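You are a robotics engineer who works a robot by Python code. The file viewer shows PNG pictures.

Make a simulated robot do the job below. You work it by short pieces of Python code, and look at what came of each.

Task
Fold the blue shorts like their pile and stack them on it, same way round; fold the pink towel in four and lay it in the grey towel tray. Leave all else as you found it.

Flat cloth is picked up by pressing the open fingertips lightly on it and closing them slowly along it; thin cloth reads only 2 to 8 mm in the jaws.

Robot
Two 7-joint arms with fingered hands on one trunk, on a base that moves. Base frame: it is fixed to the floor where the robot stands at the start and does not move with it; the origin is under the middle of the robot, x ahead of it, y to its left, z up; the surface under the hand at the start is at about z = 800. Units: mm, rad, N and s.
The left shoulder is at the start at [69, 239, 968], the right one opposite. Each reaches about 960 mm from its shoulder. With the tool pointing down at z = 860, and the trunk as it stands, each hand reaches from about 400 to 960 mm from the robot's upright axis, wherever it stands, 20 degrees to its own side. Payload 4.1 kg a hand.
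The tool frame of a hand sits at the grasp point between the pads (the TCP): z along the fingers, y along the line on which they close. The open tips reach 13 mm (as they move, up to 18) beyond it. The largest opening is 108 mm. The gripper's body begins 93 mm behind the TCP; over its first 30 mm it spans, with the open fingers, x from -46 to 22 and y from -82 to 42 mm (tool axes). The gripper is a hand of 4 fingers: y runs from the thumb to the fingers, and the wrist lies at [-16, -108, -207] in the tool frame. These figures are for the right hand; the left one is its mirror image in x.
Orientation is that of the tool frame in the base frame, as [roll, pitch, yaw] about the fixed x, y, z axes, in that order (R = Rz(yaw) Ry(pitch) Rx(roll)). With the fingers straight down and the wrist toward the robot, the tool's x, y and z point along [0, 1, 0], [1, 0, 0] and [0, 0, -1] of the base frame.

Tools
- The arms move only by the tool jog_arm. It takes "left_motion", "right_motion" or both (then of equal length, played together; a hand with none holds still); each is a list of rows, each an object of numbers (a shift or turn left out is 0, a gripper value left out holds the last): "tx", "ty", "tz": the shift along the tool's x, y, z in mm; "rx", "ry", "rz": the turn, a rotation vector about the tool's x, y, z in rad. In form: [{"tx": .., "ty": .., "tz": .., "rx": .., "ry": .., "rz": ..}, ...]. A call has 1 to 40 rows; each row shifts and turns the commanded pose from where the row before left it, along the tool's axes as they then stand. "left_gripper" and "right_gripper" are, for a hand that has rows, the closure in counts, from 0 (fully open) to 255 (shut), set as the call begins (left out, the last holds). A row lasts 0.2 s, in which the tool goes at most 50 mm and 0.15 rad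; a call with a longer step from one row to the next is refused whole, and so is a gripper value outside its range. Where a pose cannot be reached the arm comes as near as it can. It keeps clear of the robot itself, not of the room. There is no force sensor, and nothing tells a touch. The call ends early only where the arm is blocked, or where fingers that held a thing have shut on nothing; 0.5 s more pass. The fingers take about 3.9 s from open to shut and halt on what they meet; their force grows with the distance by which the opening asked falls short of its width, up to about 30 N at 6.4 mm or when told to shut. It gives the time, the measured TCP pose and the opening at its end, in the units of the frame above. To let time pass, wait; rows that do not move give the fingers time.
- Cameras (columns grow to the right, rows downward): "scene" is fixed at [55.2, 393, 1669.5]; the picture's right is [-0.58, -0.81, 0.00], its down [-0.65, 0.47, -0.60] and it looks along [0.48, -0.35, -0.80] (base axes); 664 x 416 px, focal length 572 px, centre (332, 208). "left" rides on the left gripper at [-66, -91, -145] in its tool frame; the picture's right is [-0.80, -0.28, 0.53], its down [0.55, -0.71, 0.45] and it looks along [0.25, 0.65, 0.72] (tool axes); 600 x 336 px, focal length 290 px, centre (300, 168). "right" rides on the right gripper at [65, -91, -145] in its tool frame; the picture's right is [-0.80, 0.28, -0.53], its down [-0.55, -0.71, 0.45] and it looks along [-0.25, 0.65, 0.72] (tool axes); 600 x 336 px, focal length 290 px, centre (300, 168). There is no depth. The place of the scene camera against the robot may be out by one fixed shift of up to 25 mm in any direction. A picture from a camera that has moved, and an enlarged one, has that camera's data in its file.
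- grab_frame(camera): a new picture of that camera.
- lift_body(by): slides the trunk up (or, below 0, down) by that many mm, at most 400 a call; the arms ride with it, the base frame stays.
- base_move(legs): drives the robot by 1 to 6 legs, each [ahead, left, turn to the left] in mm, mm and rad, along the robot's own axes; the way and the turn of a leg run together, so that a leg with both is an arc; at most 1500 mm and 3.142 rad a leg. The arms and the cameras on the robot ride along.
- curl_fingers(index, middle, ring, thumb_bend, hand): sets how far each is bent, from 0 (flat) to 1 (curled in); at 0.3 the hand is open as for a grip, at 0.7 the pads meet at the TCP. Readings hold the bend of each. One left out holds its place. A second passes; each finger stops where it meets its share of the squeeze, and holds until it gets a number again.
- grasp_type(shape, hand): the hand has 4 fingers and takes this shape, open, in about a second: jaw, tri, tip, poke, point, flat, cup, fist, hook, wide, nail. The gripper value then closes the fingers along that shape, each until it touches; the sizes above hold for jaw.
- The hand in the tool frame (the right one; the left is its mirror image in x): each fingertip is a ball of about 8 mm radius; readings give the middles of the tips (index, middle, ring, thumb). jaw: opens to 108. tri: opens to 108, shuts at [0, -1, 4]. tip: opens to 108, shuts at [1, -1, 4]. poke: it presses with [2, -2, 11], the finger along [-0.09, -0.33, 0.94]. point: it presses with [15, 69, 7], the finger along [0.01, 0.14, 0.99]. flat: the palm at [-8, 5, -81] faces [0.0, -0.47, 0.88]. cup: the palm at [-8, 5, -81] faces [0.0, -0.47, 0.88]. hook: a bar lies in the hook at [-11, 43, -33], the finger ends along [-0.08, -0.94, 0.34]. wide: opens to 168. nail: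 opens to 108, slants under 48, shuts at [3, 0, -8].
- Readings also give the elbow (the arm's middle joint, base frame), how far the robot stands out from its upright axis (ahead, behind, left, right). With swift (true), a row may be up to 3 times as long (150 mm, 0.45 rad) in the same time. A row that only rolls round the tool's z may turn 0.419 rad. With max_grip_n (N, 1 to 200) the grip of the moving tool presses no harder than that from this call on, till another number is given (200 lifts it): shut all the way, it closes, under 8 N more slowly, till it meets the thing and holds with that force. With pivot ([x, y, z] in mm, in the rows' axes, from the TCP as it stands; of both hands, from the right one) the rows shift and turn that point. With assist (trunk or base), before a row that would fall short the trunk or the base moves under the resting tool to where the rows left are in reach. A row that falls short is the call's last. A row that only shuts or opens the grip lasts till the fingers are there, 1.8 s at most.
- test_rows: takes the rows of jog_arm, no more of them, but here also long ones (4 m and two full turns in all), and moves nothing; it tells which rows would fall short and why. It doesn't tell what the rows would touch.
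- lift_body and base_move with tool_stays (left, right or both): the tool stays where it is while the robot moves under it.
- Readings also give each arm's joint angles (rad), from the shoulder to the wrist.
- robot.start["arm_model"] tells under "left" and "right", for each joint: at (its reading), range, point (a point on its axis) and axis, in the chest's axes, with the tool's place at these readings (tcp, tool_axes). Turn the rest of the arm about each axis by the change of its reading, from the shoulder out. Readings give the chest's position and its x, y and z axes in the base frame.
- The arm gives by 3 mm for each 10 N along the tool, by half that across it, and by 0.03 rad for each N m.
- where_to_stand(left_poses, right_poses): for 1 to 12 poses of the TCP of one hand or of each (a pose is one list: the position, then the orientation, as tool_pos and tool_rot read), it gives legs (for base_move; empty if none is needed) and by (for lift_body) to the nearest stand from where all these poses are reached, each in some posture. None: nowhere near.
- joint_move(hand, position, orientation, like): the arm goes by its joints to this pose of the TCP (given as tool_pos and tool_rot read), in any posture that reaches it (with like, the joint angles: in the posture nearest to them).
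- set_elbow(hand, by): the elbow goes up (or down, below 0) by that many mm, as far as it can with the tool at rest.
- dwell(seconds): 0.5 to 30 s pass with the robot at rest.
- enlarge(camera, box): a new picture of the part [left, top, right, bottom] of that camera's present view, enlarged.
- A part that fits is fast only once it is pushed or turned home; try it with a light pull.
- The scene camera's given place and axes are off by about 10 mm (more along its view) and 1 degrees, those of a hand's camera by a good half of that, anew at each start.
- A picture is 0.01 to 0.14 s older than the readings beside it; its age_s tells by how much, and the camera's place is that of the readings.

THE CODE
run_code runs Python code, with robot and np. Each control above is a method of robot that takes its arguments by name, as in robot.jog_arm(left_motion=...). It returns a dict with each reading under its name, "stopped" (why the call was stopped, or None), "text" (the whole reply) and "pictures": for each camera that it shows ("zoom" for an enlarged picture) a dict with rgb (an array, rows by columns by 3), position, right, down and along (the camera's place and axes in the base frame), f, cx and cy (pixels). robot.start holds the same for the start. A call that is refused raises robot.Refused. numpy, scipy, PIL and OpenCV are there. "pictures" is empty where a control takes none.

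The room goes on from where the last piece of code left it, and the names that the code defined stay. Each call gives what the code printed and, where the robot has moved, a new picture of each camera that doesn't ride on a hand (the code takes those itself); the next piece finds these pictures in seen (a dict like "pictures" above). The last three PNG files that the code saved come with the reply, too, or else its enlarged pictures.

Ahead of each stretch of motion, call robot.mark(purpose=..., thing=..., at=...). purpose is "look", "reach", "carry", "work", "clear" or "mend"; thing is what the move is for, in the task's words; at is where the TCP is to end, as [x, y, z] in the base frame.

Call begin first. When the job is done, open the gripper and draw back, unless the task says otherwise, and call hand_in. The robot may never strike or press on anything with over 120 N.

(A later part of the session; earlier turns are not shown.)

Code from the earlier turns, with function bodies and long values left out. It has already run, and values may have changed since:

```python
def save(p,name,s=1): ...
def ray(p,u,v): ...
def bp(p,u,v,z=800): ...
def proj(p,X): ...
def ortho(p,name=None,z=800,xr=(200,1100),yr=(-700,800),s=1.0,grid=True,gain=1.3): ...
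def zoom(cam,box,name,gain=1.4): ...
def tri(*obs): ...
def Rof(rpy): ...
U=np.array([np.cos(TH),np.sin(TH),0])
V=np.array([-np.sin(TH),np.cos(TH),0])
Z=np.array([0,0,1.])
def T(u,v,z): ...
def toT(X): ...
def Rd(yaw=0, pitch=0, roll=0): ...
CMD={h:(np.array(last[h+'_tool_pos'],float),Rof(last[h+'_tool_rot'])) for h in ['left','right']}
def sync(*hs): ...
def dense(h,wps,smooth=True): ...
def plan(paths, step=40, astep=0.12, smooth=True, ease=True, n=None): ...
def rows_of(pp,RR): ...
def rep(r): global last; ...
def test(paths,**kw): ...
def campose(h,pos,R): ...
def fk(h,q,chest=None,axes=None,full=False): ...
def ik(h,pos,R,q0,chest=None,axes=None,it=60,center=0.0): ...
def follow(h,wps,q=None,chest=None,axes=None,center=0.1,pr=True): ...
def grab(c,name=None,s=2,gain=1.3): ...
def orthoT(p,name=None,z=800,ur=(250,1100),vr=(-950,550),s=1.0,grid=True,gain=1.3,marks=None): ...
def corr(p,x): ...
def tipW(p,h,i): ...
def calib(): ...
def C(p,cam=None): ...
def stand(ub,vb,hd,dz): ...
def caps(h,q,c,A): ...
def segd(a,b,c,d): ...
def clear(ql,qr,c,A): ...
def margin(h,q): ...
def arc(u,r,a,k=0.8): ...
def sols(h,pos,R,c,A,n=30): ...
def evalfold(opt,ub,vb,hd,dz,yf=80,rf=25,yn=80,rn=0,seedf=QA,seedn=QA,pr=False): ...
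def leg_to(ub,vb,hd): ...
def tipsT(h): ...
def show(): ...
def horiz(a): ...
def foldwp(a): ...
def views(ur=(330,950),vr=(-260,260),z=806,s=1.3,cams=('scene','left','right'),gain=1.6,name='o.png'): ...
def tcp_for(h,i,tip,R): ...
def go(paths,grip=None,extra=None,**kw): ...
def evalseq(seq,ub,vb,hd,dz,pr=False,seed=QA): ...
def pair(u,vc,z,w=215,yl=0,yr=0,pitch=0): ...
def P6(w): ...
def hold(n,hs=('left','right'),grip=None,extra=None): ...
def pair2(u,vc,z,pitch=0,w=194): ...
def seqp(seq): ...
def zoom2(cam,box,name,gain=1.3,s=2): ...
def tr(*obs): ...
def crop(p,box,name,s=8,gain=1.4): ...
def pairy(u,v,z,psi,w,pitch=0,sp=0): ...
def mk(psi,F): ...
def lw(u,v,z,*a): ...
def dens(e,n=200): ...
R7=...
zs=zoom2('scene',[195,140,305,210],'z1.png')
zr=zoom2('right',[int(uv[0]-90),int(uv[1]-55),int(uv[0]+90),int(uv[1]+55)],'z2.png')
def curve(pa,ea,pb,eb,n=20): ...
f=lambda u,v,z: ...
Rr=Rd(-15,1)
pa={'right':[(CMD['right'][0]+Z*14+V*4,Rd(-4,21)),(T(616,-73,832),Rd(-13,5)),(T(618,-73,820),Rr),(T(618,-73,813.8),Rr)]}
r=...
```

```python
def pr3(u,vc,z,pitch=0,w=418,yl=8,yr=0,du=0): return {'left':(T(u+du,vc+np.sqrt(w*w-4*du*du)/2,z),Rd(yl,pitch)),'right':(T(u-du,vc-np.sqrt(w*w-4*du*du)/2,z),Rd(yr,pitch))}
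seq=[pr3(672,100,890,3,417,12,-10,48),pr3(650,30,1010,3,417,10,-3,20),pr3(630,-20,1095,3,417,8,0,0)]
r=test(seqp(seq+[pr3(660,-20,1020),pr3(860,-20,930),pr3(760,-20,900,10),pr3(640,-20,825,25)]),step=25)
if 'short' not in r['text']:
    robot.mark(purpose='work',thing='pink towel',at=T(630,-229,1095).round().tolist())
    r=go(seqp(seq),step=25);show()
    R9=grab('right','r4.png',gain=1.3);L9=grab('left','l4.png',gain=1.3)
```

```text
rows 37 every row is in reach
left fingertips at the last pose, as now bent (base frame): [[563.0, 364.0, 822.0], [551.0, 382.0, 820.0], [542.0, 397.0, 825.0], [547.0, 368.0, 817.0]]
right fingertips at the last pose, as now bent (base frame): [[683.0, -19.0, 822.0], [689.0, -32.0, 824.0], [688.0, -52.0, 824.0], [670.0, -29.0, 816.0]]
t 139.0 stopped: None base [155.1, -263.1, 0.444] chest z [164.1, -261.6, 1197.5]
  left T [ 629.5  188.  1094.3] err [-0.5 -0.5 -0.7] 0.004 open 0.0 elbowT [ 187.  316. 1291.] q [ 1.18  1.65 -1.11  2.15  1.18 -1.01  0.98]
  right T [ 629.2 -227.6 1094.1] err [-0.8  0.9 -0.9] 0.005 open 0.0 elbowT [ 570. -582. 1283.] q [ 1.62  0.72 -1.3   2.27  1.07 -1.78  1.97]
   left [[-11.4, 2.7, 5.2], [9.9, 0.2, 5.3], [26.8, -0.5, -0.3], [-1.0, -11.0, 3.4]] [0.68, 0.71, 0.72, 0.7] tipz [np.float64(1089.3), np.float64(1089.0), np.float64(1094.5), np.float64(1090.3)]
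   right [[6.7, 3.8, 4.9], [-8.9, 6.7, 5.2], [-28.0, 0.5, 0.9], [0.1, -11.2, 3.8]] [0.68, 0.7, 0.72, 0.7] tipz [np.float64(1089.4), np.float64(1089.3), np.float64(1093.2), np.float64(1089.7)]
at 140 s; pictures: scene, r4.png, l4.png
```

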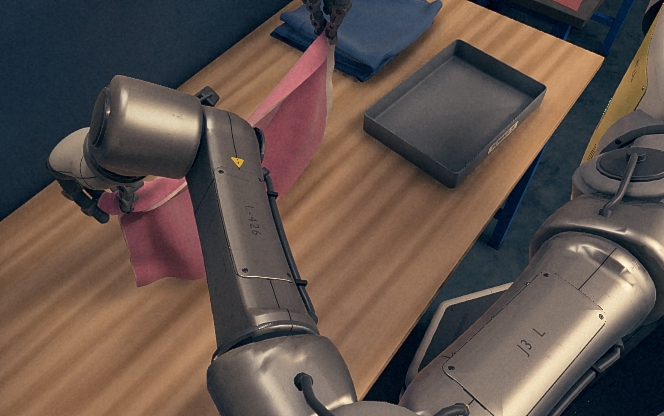

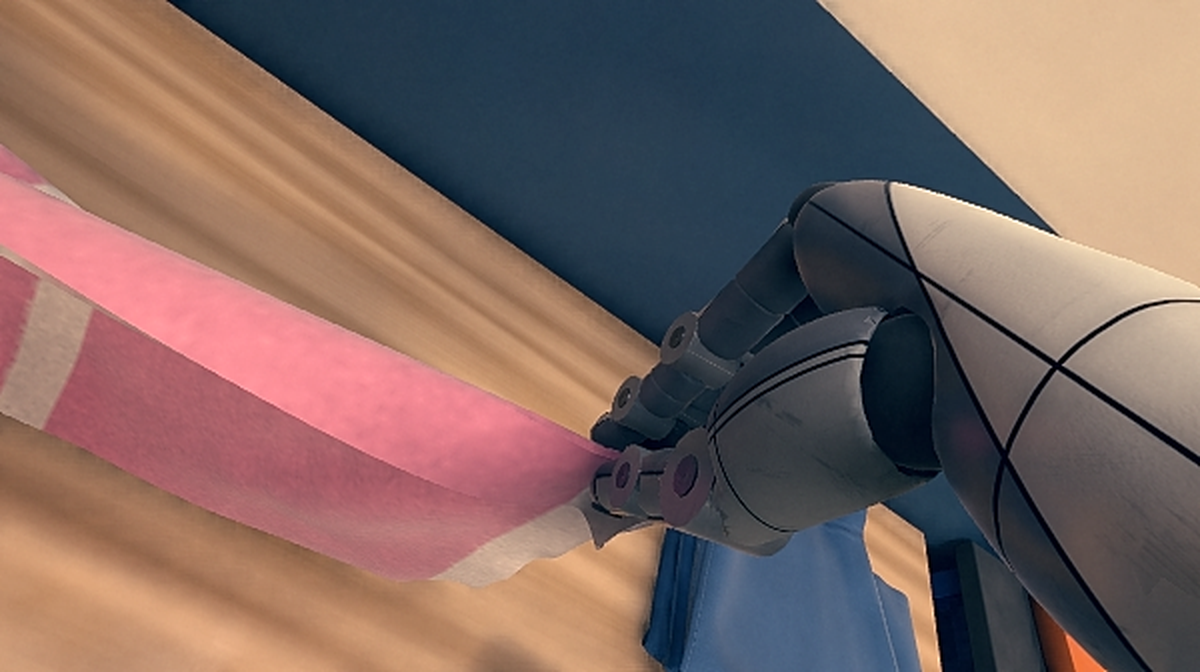

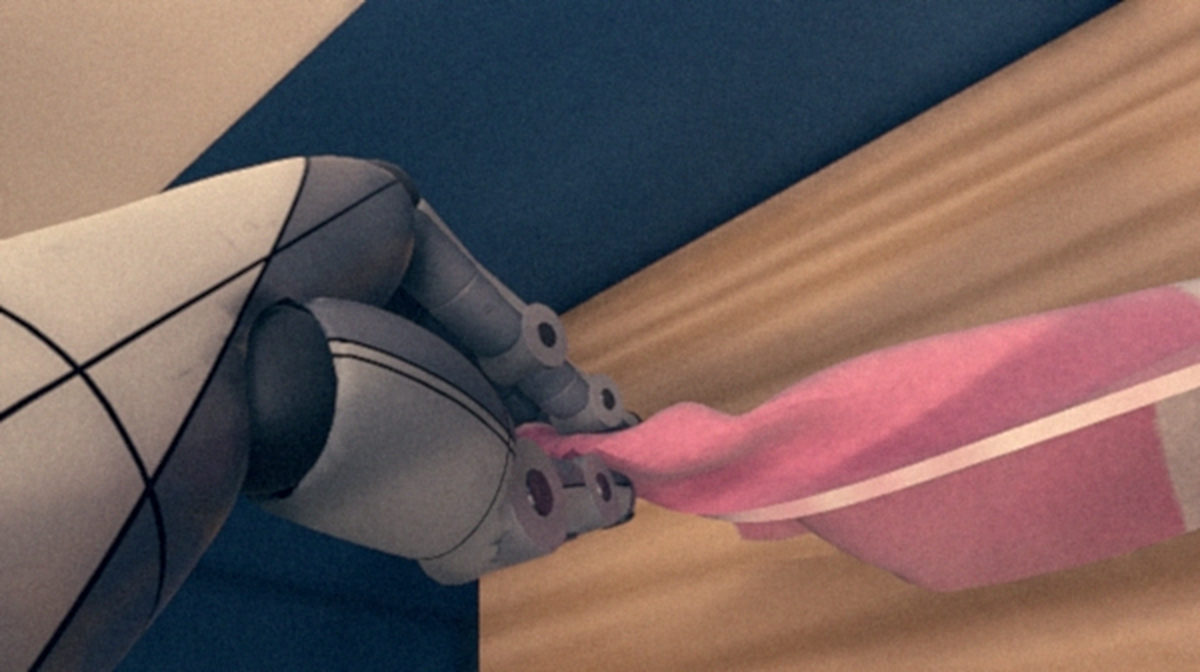

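```python
zs=zoom2('scene',[80,20,400,300],'z1.png')
seq=[pr3(655,-20,1050,2,419),pr3(740,-20,990,0,419),pr3(850,-20,935,-5,419)]
r=test(seqp(seq),step=22)
if 'short' not in r['text']:
    robot.mark(purpose='work',thing='pink towel',at=T(850,-229,935).round().tolist())
    r=go(seqp(seq),step=22);show()
    R9=grab('right','r4.png',gain=1.3)
    o=views(s=0.9,z=804,ur=(560,960),vr=(-300,270),gain=1.3)
```

```text
rows 14 every row is in reach
left fingertips at the last pose, as now bent (base frame): [[761.0, 427.0, 930.0], [749.0, 445.0, 930.0], [742.0, 460.0, 935.0], [744.0, 430.0, 932.0]]
right fingertips at the last pose, as now bent (base frame): [[880.0, 44.0, 929.0], [888.0, 30.0, 929.0], [887.0, 9.0, 934.0], [868.0, 33.0, 932.0]]
t 146.6 stopped: None base [155.1, -263.1, 0.444] chest z [166.2, -261.1, 1197.7]
  left T [850.1 188.7 935.2] err [ 0.1 -0.8  0.2] 0.002 open 0.0 elbowT [ 410.  206. 1183.] q [ 1.25  0.93 -1.27  1.15  1.26 -0.94  0.58]
  right T [ 849.2 -229.3  934.7] err [-0.8  0.2 -0.3] 0.005 open 0.0 elbowT [ 579. -540. 1191.] q [ 1.44  0.55 -1.46  1.42  0.98 -1.24  1.46]
   left [[-11.4, 2.7, 5.2], [9.9, 0.2, 5.3], [26.8, -0.5, -0.3], [-1.0, -11.0, 3.4]] [0.69, 0.71, 0.72, 0.7] tipz [np.float64(929.8), np.float64(929.9), np.float64(935.5), np.float64(932.8)]
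   right [[6.7, 3.8, 4.9], [-8.9, 6.7, 5.2], [-28.0, 0.5, 0.9], [0.1, -11.2, 3.8]] [0.68, 0.7, 0.72, 0.7] tipz [np.float64(929.5), np.float64(929.0), np.float64(933.8), np.float64(931.8)]
at 147 s; pictures: scene, z1.png, r4.png, o.png
```

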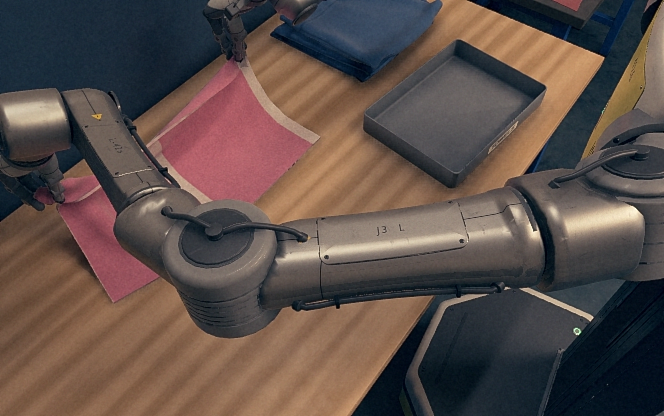

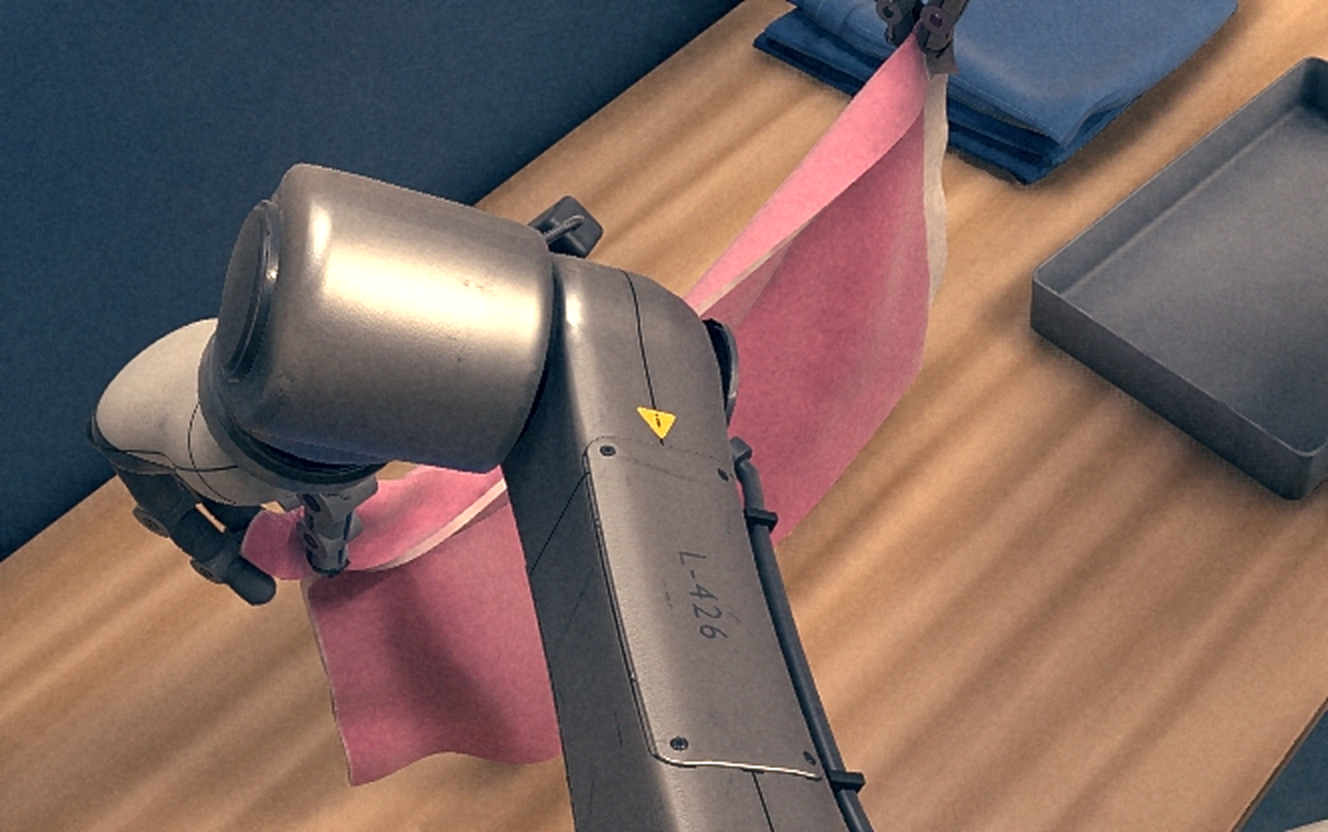

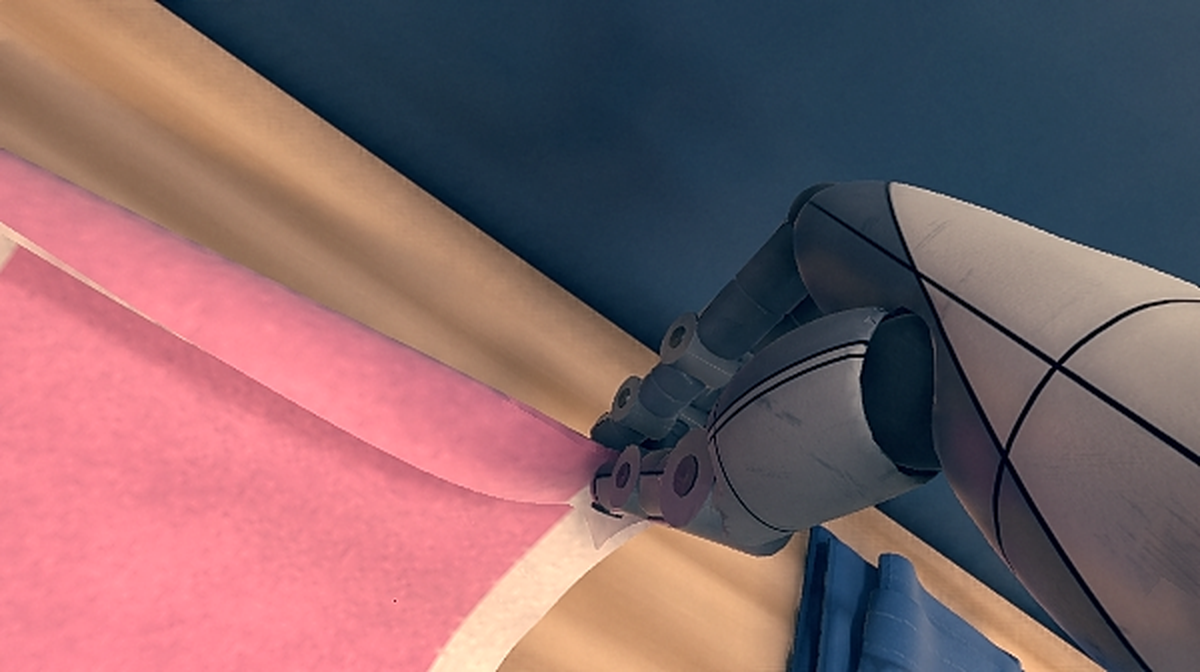

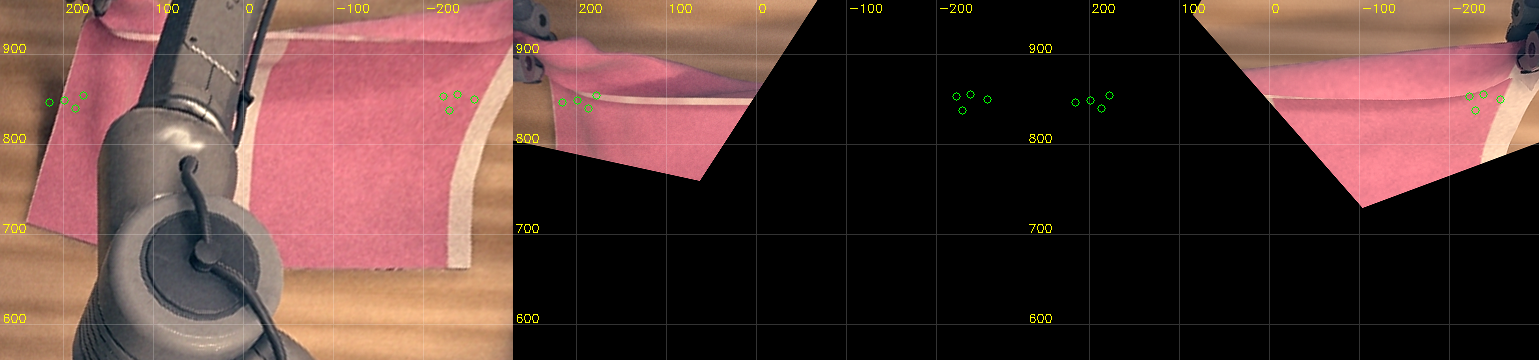

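```python
zs=zoom2('scene',[20,150,260,320],'z1.png')
zs2=zoom2('scene',[130,40,370,220],'z2.png')
L9=grab('left','l4.png',gain=1.3)
```

```text
at 147 s; pictures: z1.png, z2.png, l4.png
```

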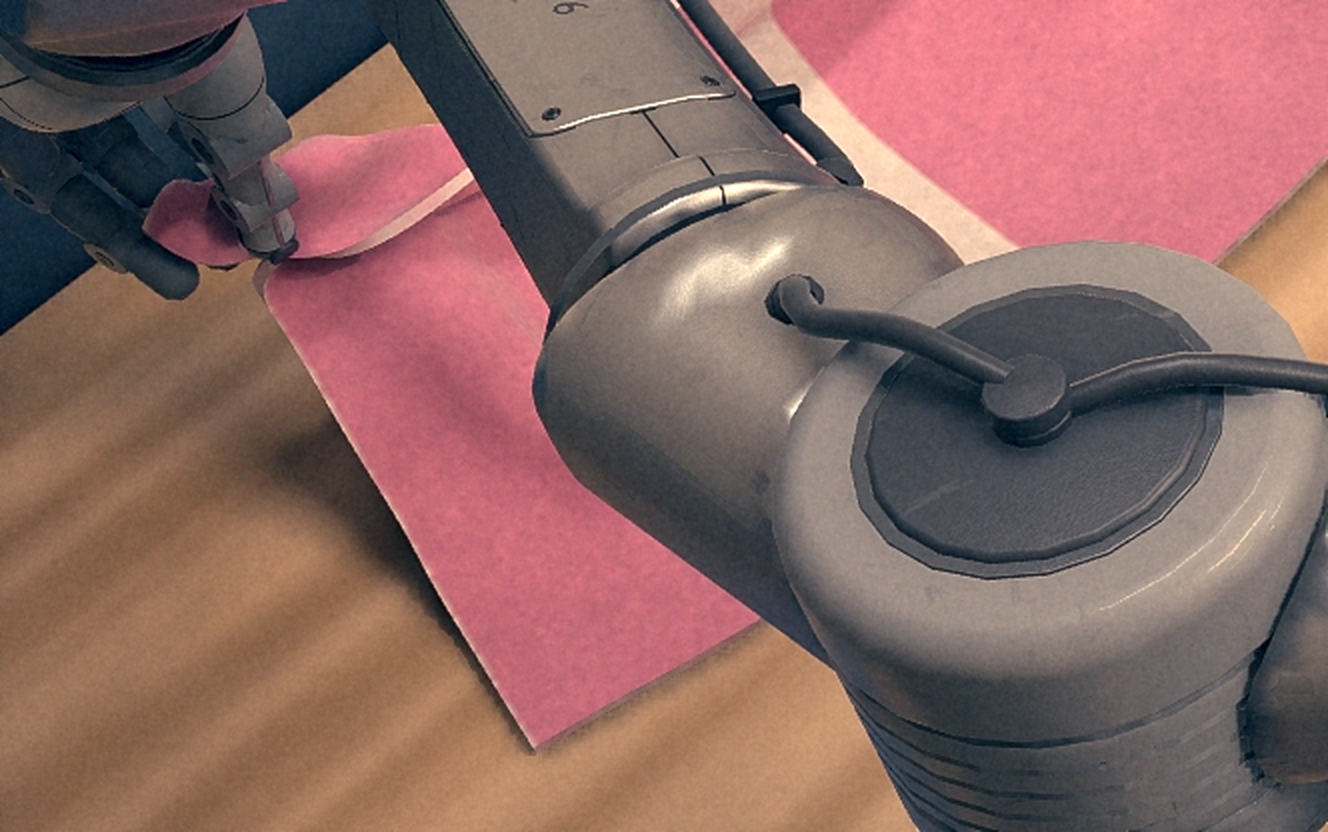

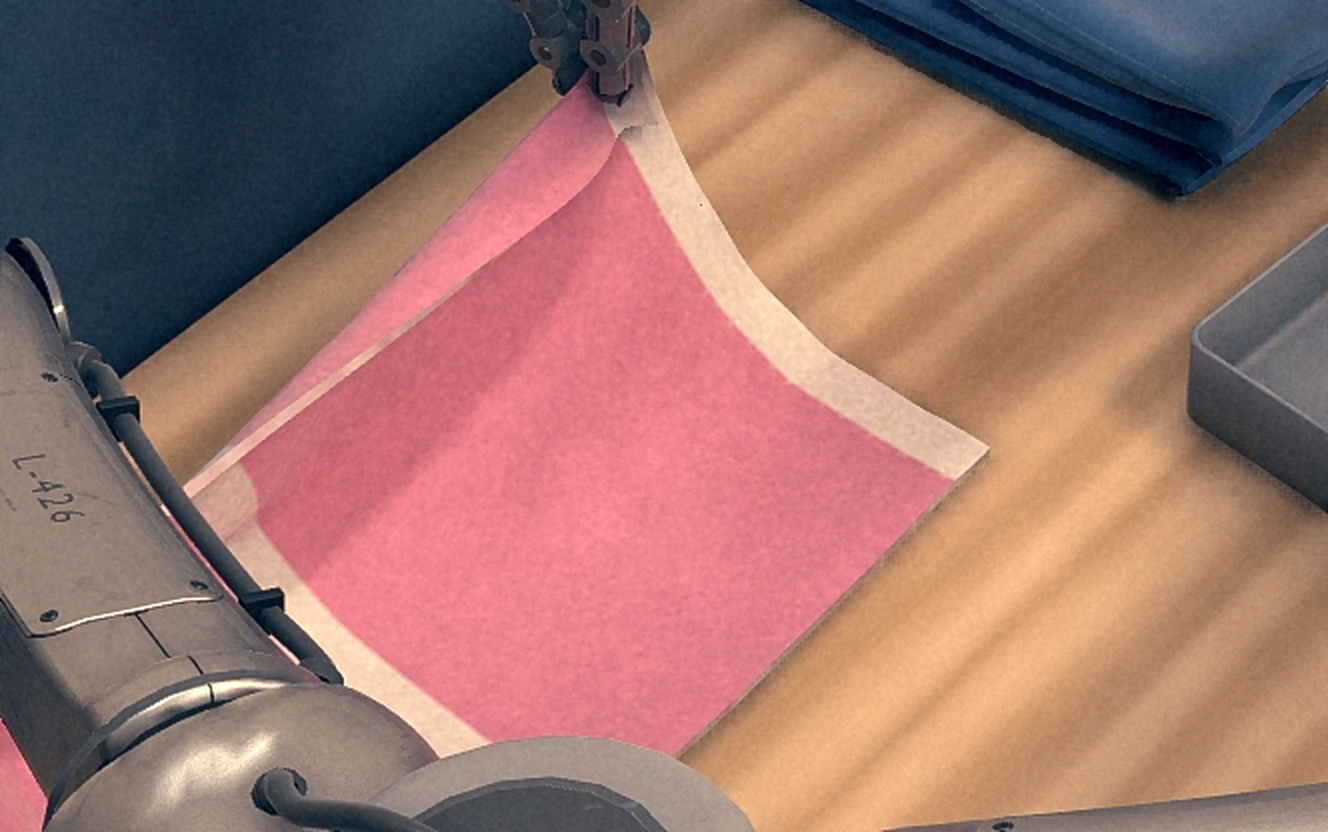

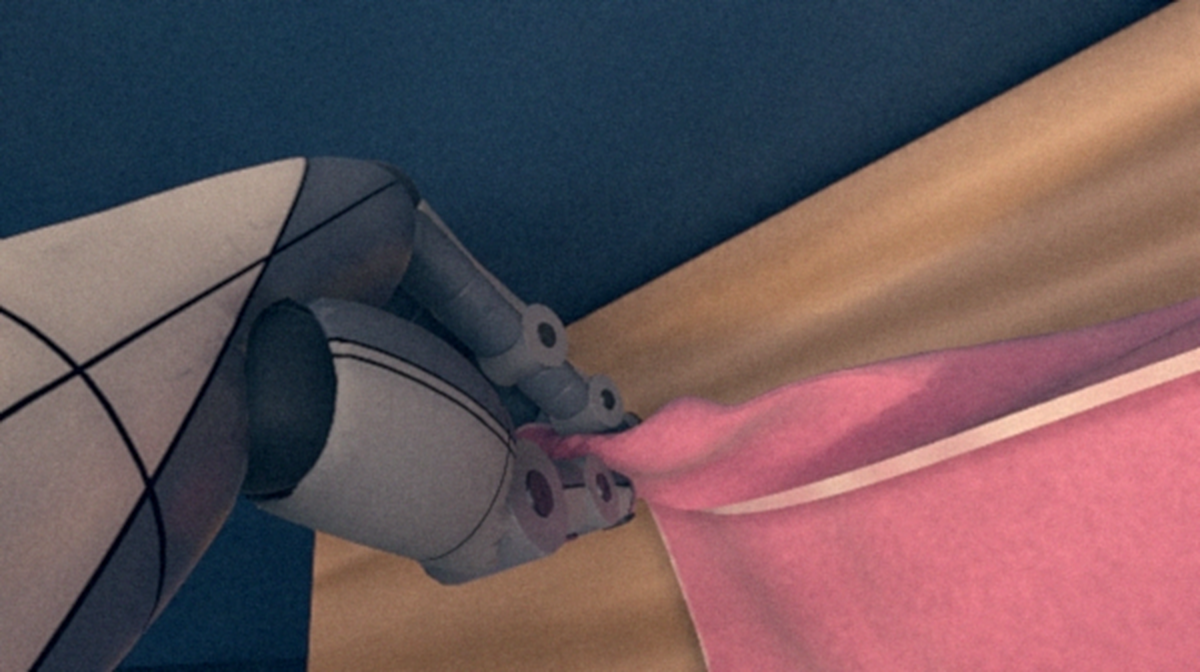

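```python
pa={'left':[(T(856,187,915),Rd(8,-5))],'right':[(T(900,-229,928),Rd(4,-3))]}
r=test(pa,step=14)
if 'short' not in r['text']:
    r=go(pa,step=14);show()
    o=views(s=1.6,z=804,ur=(600,1000),vr=(-320,300),gain=1.3,cams=('scene',))
```

```text
rows 5 every row is in reach
left fingertips at the last pose, as now bent (base frame): [[767.0, 426.0, 910.0], [756.0, 444.0, 910.0], [749.0, 460.0, 915.0], [750.0, 429.0, 912.0]]
right fingertips at the last pose, as now bent (base frame): [[927.0, 60.0, 923.0], [936.0, 46.0, 922.0], [937.0, 26.0, 927.0], [916.0, 48.0, 924.0]]
t 148.4 stopped: None base [155.1, -263.1, 0.444] chest z [166.3, -261.0, 1197.7]
  left T [856.6 186.  914.9] err [ 0.6 -1.  -0.1] 0.003 open 0.0 elbowT [ 417.  197. 1171.] q [ 1.24  0.89 -1.27  1.1   1.25 -0.91  0.57]
  right T [ 899.3 -229.   928. ] err [-0.7 -0.   0. ] 0.004 open 0.0 elbowT [ 580. -516. 1181.] q [ 1.44  0.48 -1.46  1.2   0.99 -1.11  1.27]
   left [[-11.4, 2.7, 5.2], [9.9, 0.2, 5.3], [26.8, -0.5, -0.3], [-1.0, -11.0, 3.4]] [0.69, 0.71, 0.72, 0.7] tipz [np.float64(909.5), np.float64(909.6), np.float64(915.2), np.float64(912.5)]
   right [[6.7, 3.8, 4.9], [-8.9, 6.7, 5.2], [-28.0, 0.5, 0.9], [1.1, -11.0, 3.4]] [0.68, 0.7, 0.72, 0.7] tipz [np.float64(922.9), np.float64(922.5), np.float64(927.2), np.float64(925.2)]
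at 149 s; pictures: scene, o.png
```

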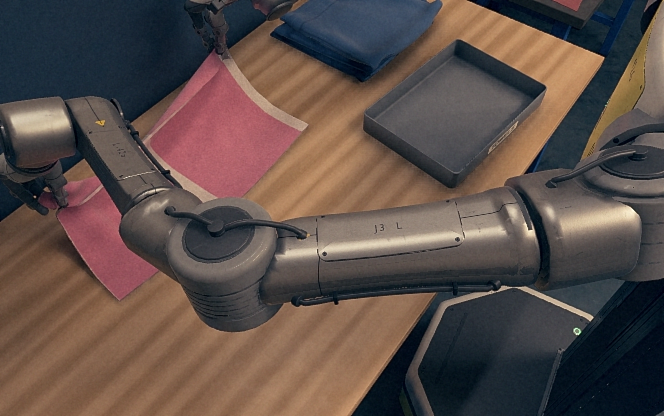

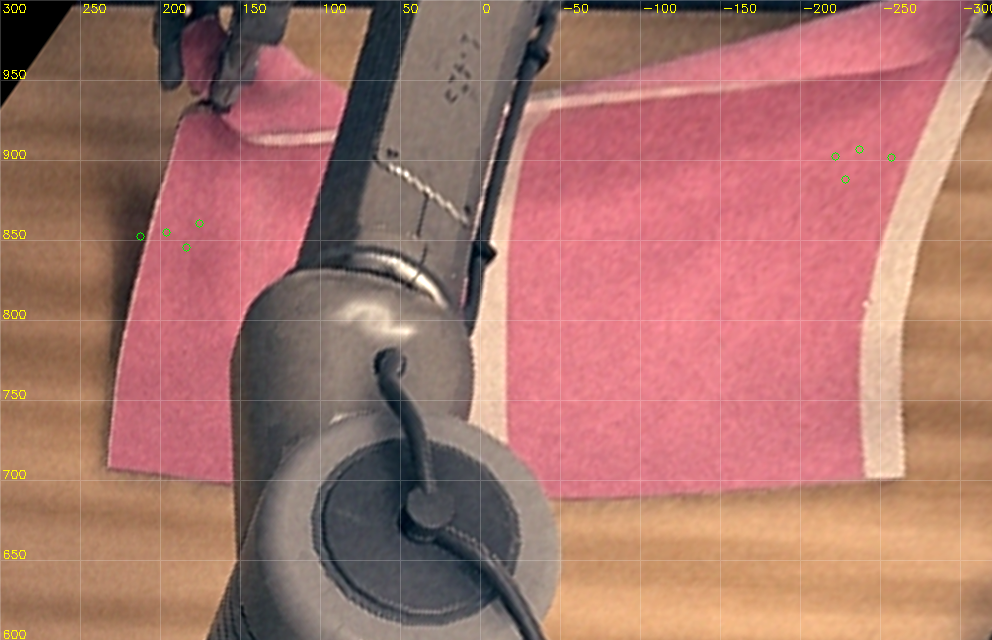

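```python
pa={'left':[(T(864,187,875),Rd(8,0)),(T(845,186,858),Rd(8,8)),(T(818,184,843),Rd(8,16)),(T(797,181,829),Rd(8,22))],
    'right':[(T(878,-231,900),Rd(2,2)),(T(825,-233,893),Rd(0,10)),(T(772,-235,864),Rd(-2,18)),(T(742,-235,829),Rd(-4,24))]}
r=test(pa,step=18)
if 'short' not in r['text']:
    robot.mark(purpose='work',thing='pink towel',at=T(742,-235,829).round().tolist())
    r=go(pa,step=18);show()
    R9=grab('right','r4.png',gain=1.3);L9=grab('left','l4.png',gain=1.3)
    o=views(s=0.9,z=806,ur=(600,960),vr=(-300,280),gain=1.3)
```

```text
rows 13 every row is in reach
left fingertips at the last pose, as now bent (base frame): [[715.0, 404.0, 825.0], [703.0, 421.0, 824.0], [694.0, 436.0, 829.0], [698.0, 407.0, 821.0]]
right fingertips at the last pose, as now bent (base frame): [[782.0, 7.0, 826.0], [788.0, -8.0, 827.0], [785.0, -28.0, 828.0], [769.0, -2.0, 820.0]]
t 152.1 stopped: None base [155.1, -263.1, 0.444] chest z [164.5, -261.5, 1198.5]
  left T [796.7 180.2 829.3] err [-0.3 -0.8  0.3] 0.005 open 0.0 elbowT [ 291.  252. 1043.] q [ 0.67  0.98 -1.    1.46  0.12 -0.56  1.3 ]
  right T [ 740.6 -234.3  830. ] err [-1.4  0.7  1. ] 0.005 open 0.0 elbowT [ 552. -563. 1075.] q [ 1.16  0.5  -1.7   1.77  0.1  -1.58  2.06]
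   left [[-11.4, 2.7, 5.2], [9.9, 0.2, 5.3], [26.8, -0.5, -0.3], [-0.7, -9.7, 3.9]] [0.68, 0.71, 0.72, 0.7] tipz [np.float64(825.5), np.float64(824.4), np.float64(829.3), np.float64(822.1)]
   right [[8.7, 4.3, 5.4], [-10.4, 7.6, 5.4], [-28.0, 0.5, 0.9], [1.3, -10.1, 4.0]] [0.68, 0.69, 0.72, 0.7] tipz [np.float64(826.8), np.float64(828.2), np.float64(829.5), np.float64(822.2)]
at 152 s; pictures: scene, r4.png, l4.png, o.png
```

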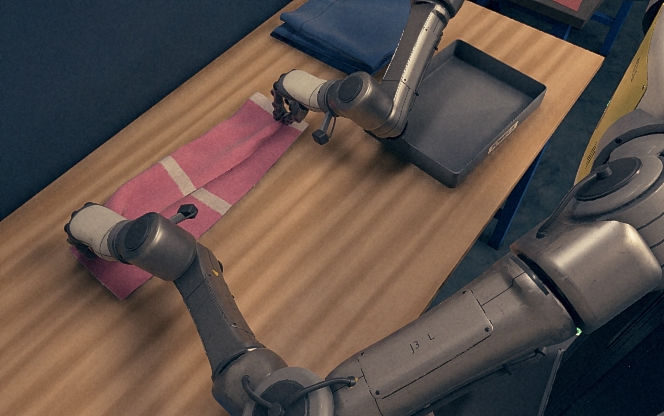

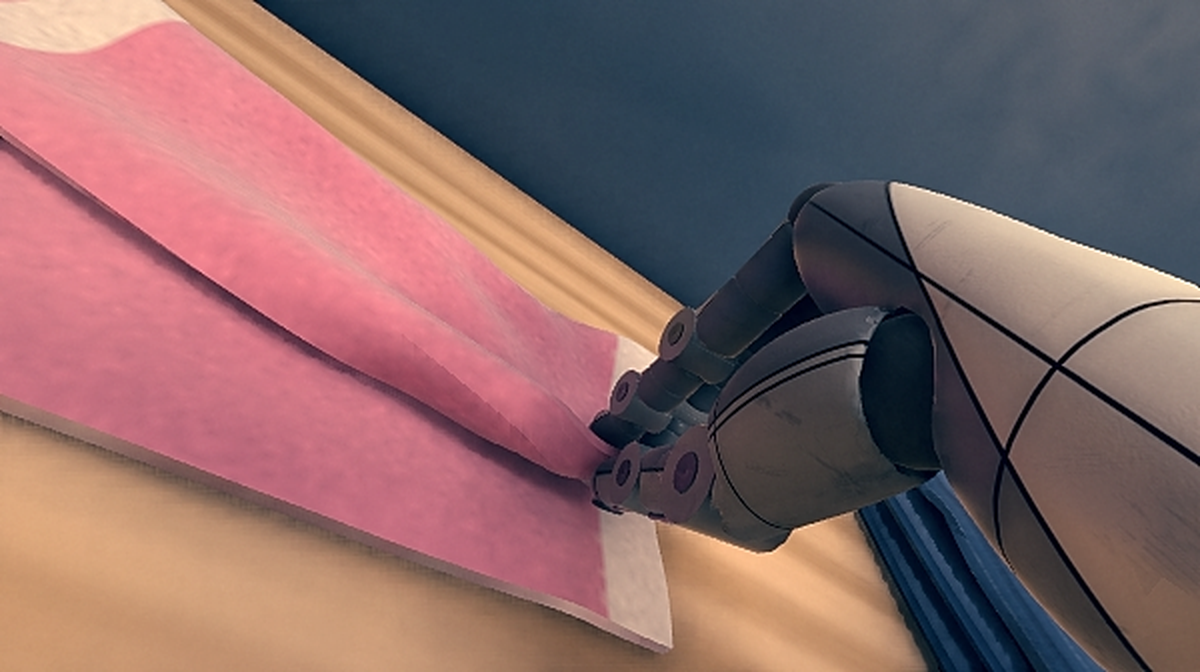

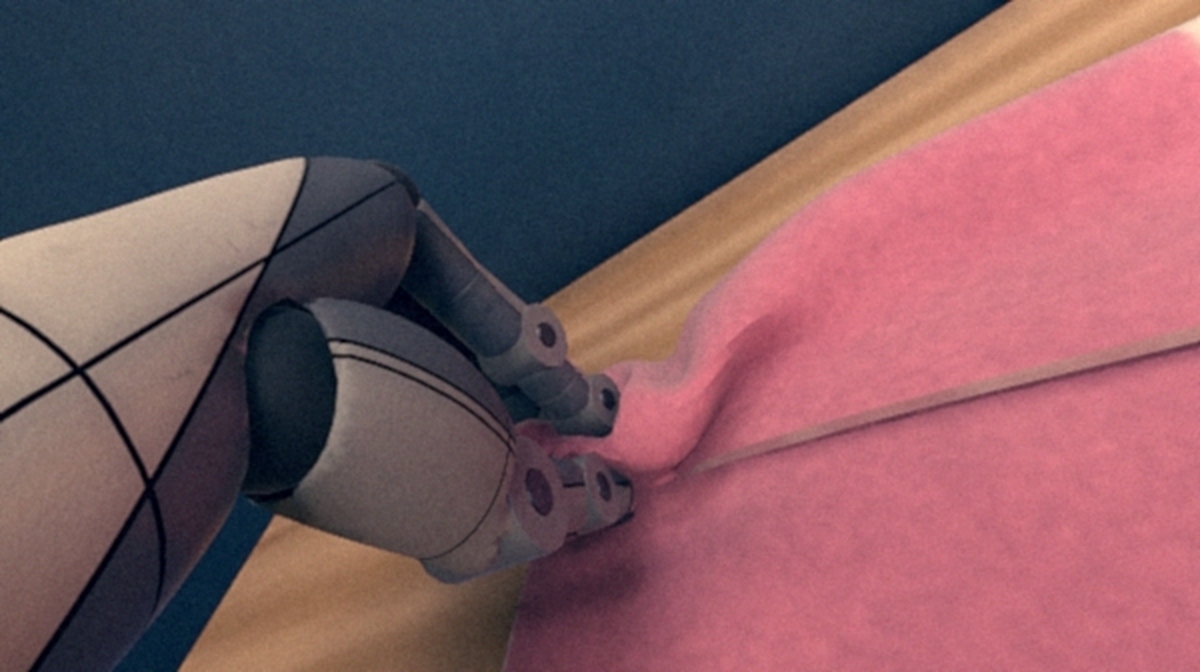

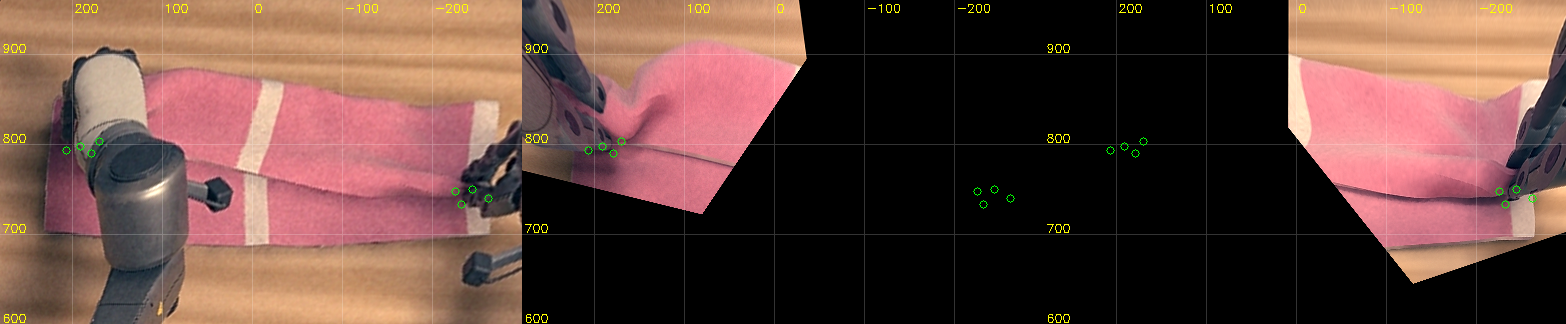

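```python
robot.mark(purpose='clear',thing='pink towel',at=T(700,-235,880).round().tolist())
pa={'left':[(T(775,181,832),Rd(8,12))],'right':[(T(720,-235,832),Rd(-4,12))]}
r=go(pa,grip={'left':135,'right':135},n=9,ease=False);show()
pa={'left':[(T(770,190,865),Rd(5,10)),(T(745,225,890),Rd(0,10))],'right':[(T(715,-240,865),Rd(-2,10)),(T(700,-270,895),Rd(0,10))]}
r=go(pa,step=22)
R9=grab('right','r4.png',gain=1.3);L9=grab('left','l4.png',gain=1.3)
o=views(s=0.9,z=806,ur=(600,960),vr=(-300,280),gain=1.3)
```

```text
t 154.4 stopped: None base [155.1, -263.1, 0.444] chest z [164.9, -261.3, 1199.0]
  left T [774.9 180.1 831.5] err [-0.1 -0.9 -0.5] 0.005 open 50.8 elbowT [ 302.  267. 1093.] q [ 0.81  1.08 -1.16  1.55  0.44 -0.65  1.2 ]
  right T [ 719.2 -234.5  831.2] err [-0.8  0.5 -0.8] 0.003 open 50.8 elbowT [ 554. -573. 1084.] q [ 1.16  0.54 -1.61  1.84  0.32 -1.55  1.98]
   left [[-9.9, 33.0, 4.4], [10.3, 33.1, 4.7], [26.7, 33.7, 0.6], [3.1, -34.2, 3.1]] [0.51, 0.51, 0.51, 0.5] tipz [np.float64(834.1), np.float64(833.7), np.float64(837.8), np.float64(821.3)]
   right [[8.8, 34.1, 5.1], [-10.3, 33.3, 4.1], [-28.2, 33.2, -0.2], [-2.9, -33.2, 2.5]] [0.51, 0.51, 0.51, 0.52] tipz [np.float64(833.3), np.float64(834.1), np.float64(838.4), np.float64(821.9)]
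t 155.9 stopped: None base [155.1, -263.1, 0.444] chest z [164.7, -261.4, 1198.5]
  left T [745.2 224.  889.6] err [ 0.2 -1.  -0.4] 0.003 open 50.8 elbowT [ 272.  299. 1165.] q [ 0.91  1.28 -1.25  1.65  0.77 -0.52  0.92]
  right T [ 698.8 -269.5  894.2] err [-1.2  0.5 -0.8] 0.008 open 50.8 elbowT [ 556. -623. 1129.] q [ 1.22  0.7  -1.56  2.08  0.4  -1.58  1.92]
at 156 s; pictures: scene, r4.png, l4.png, o.png
```

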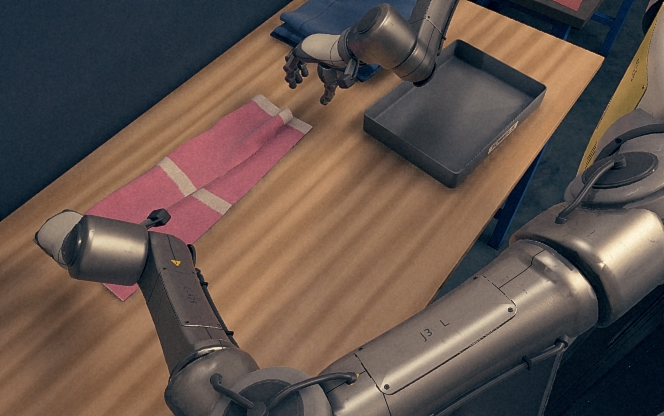

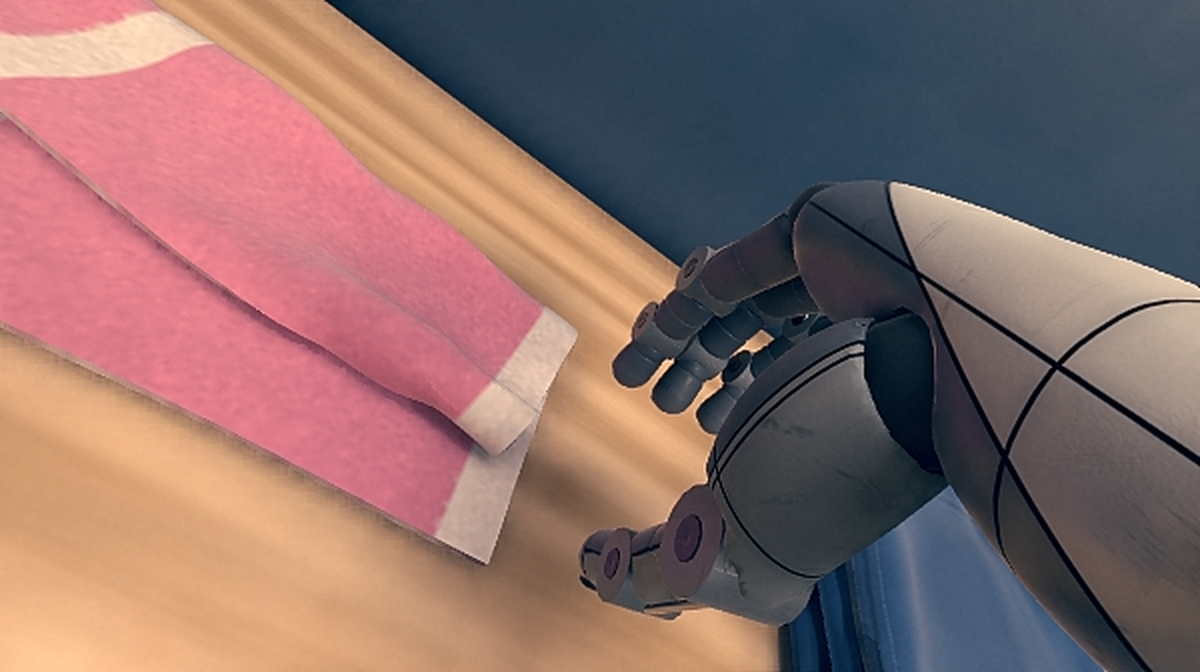

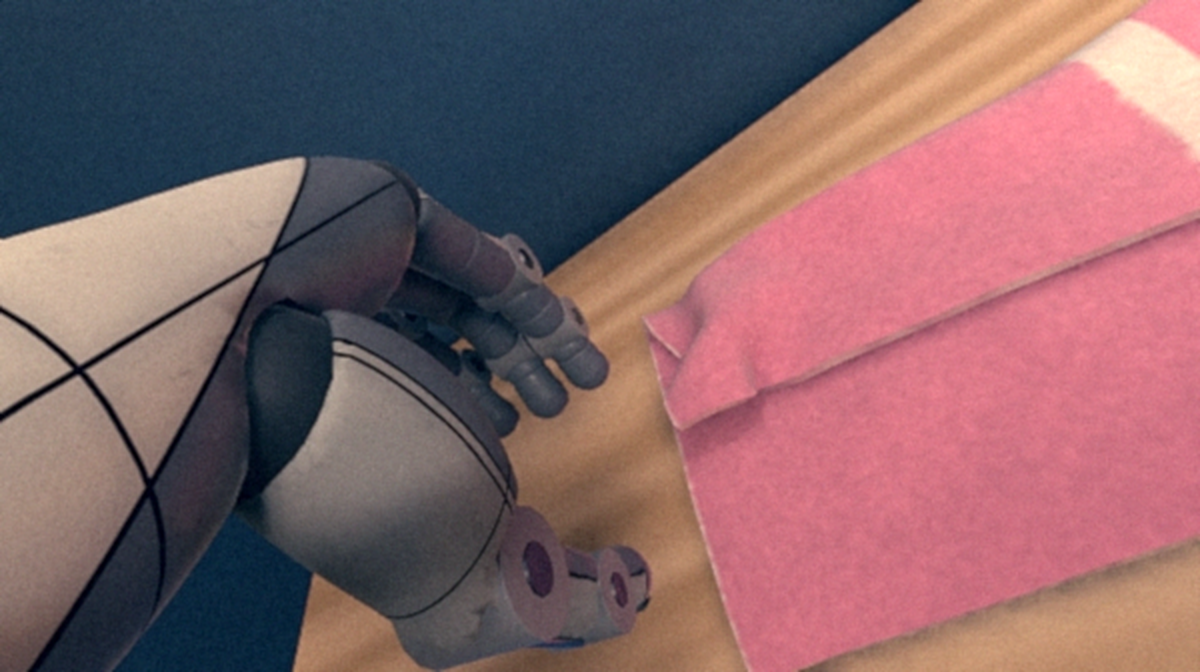

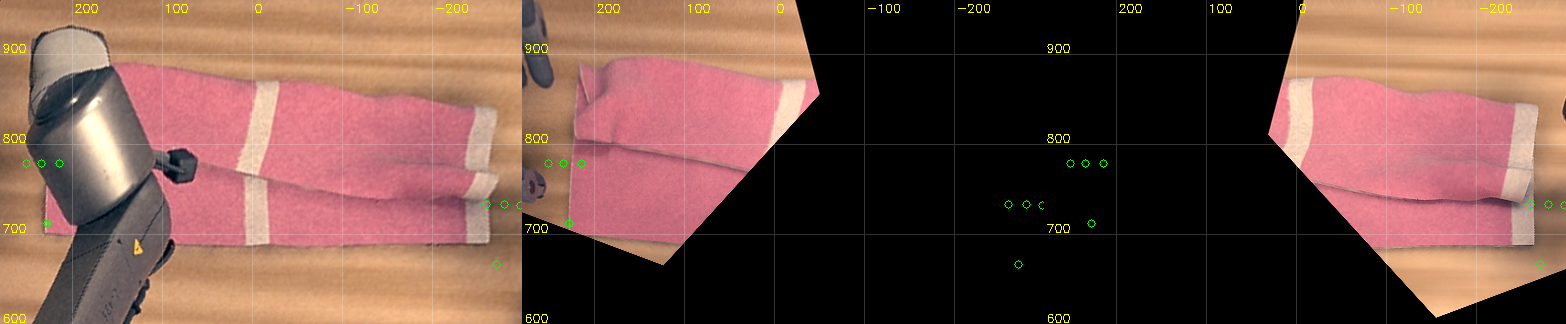

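```python
zl=zoom2('left',[300,125,460,235],'z1.png',gain=1.2)
zr=zoom2('right',[170,150,330,290],'z2.png',gain=1.2)
zs=zoom2('scene',[220,85,331,155],'z3.png',gain=1.3)
```

```text
at 156 s; pictures: z1.png, z2.png, z3.png
```

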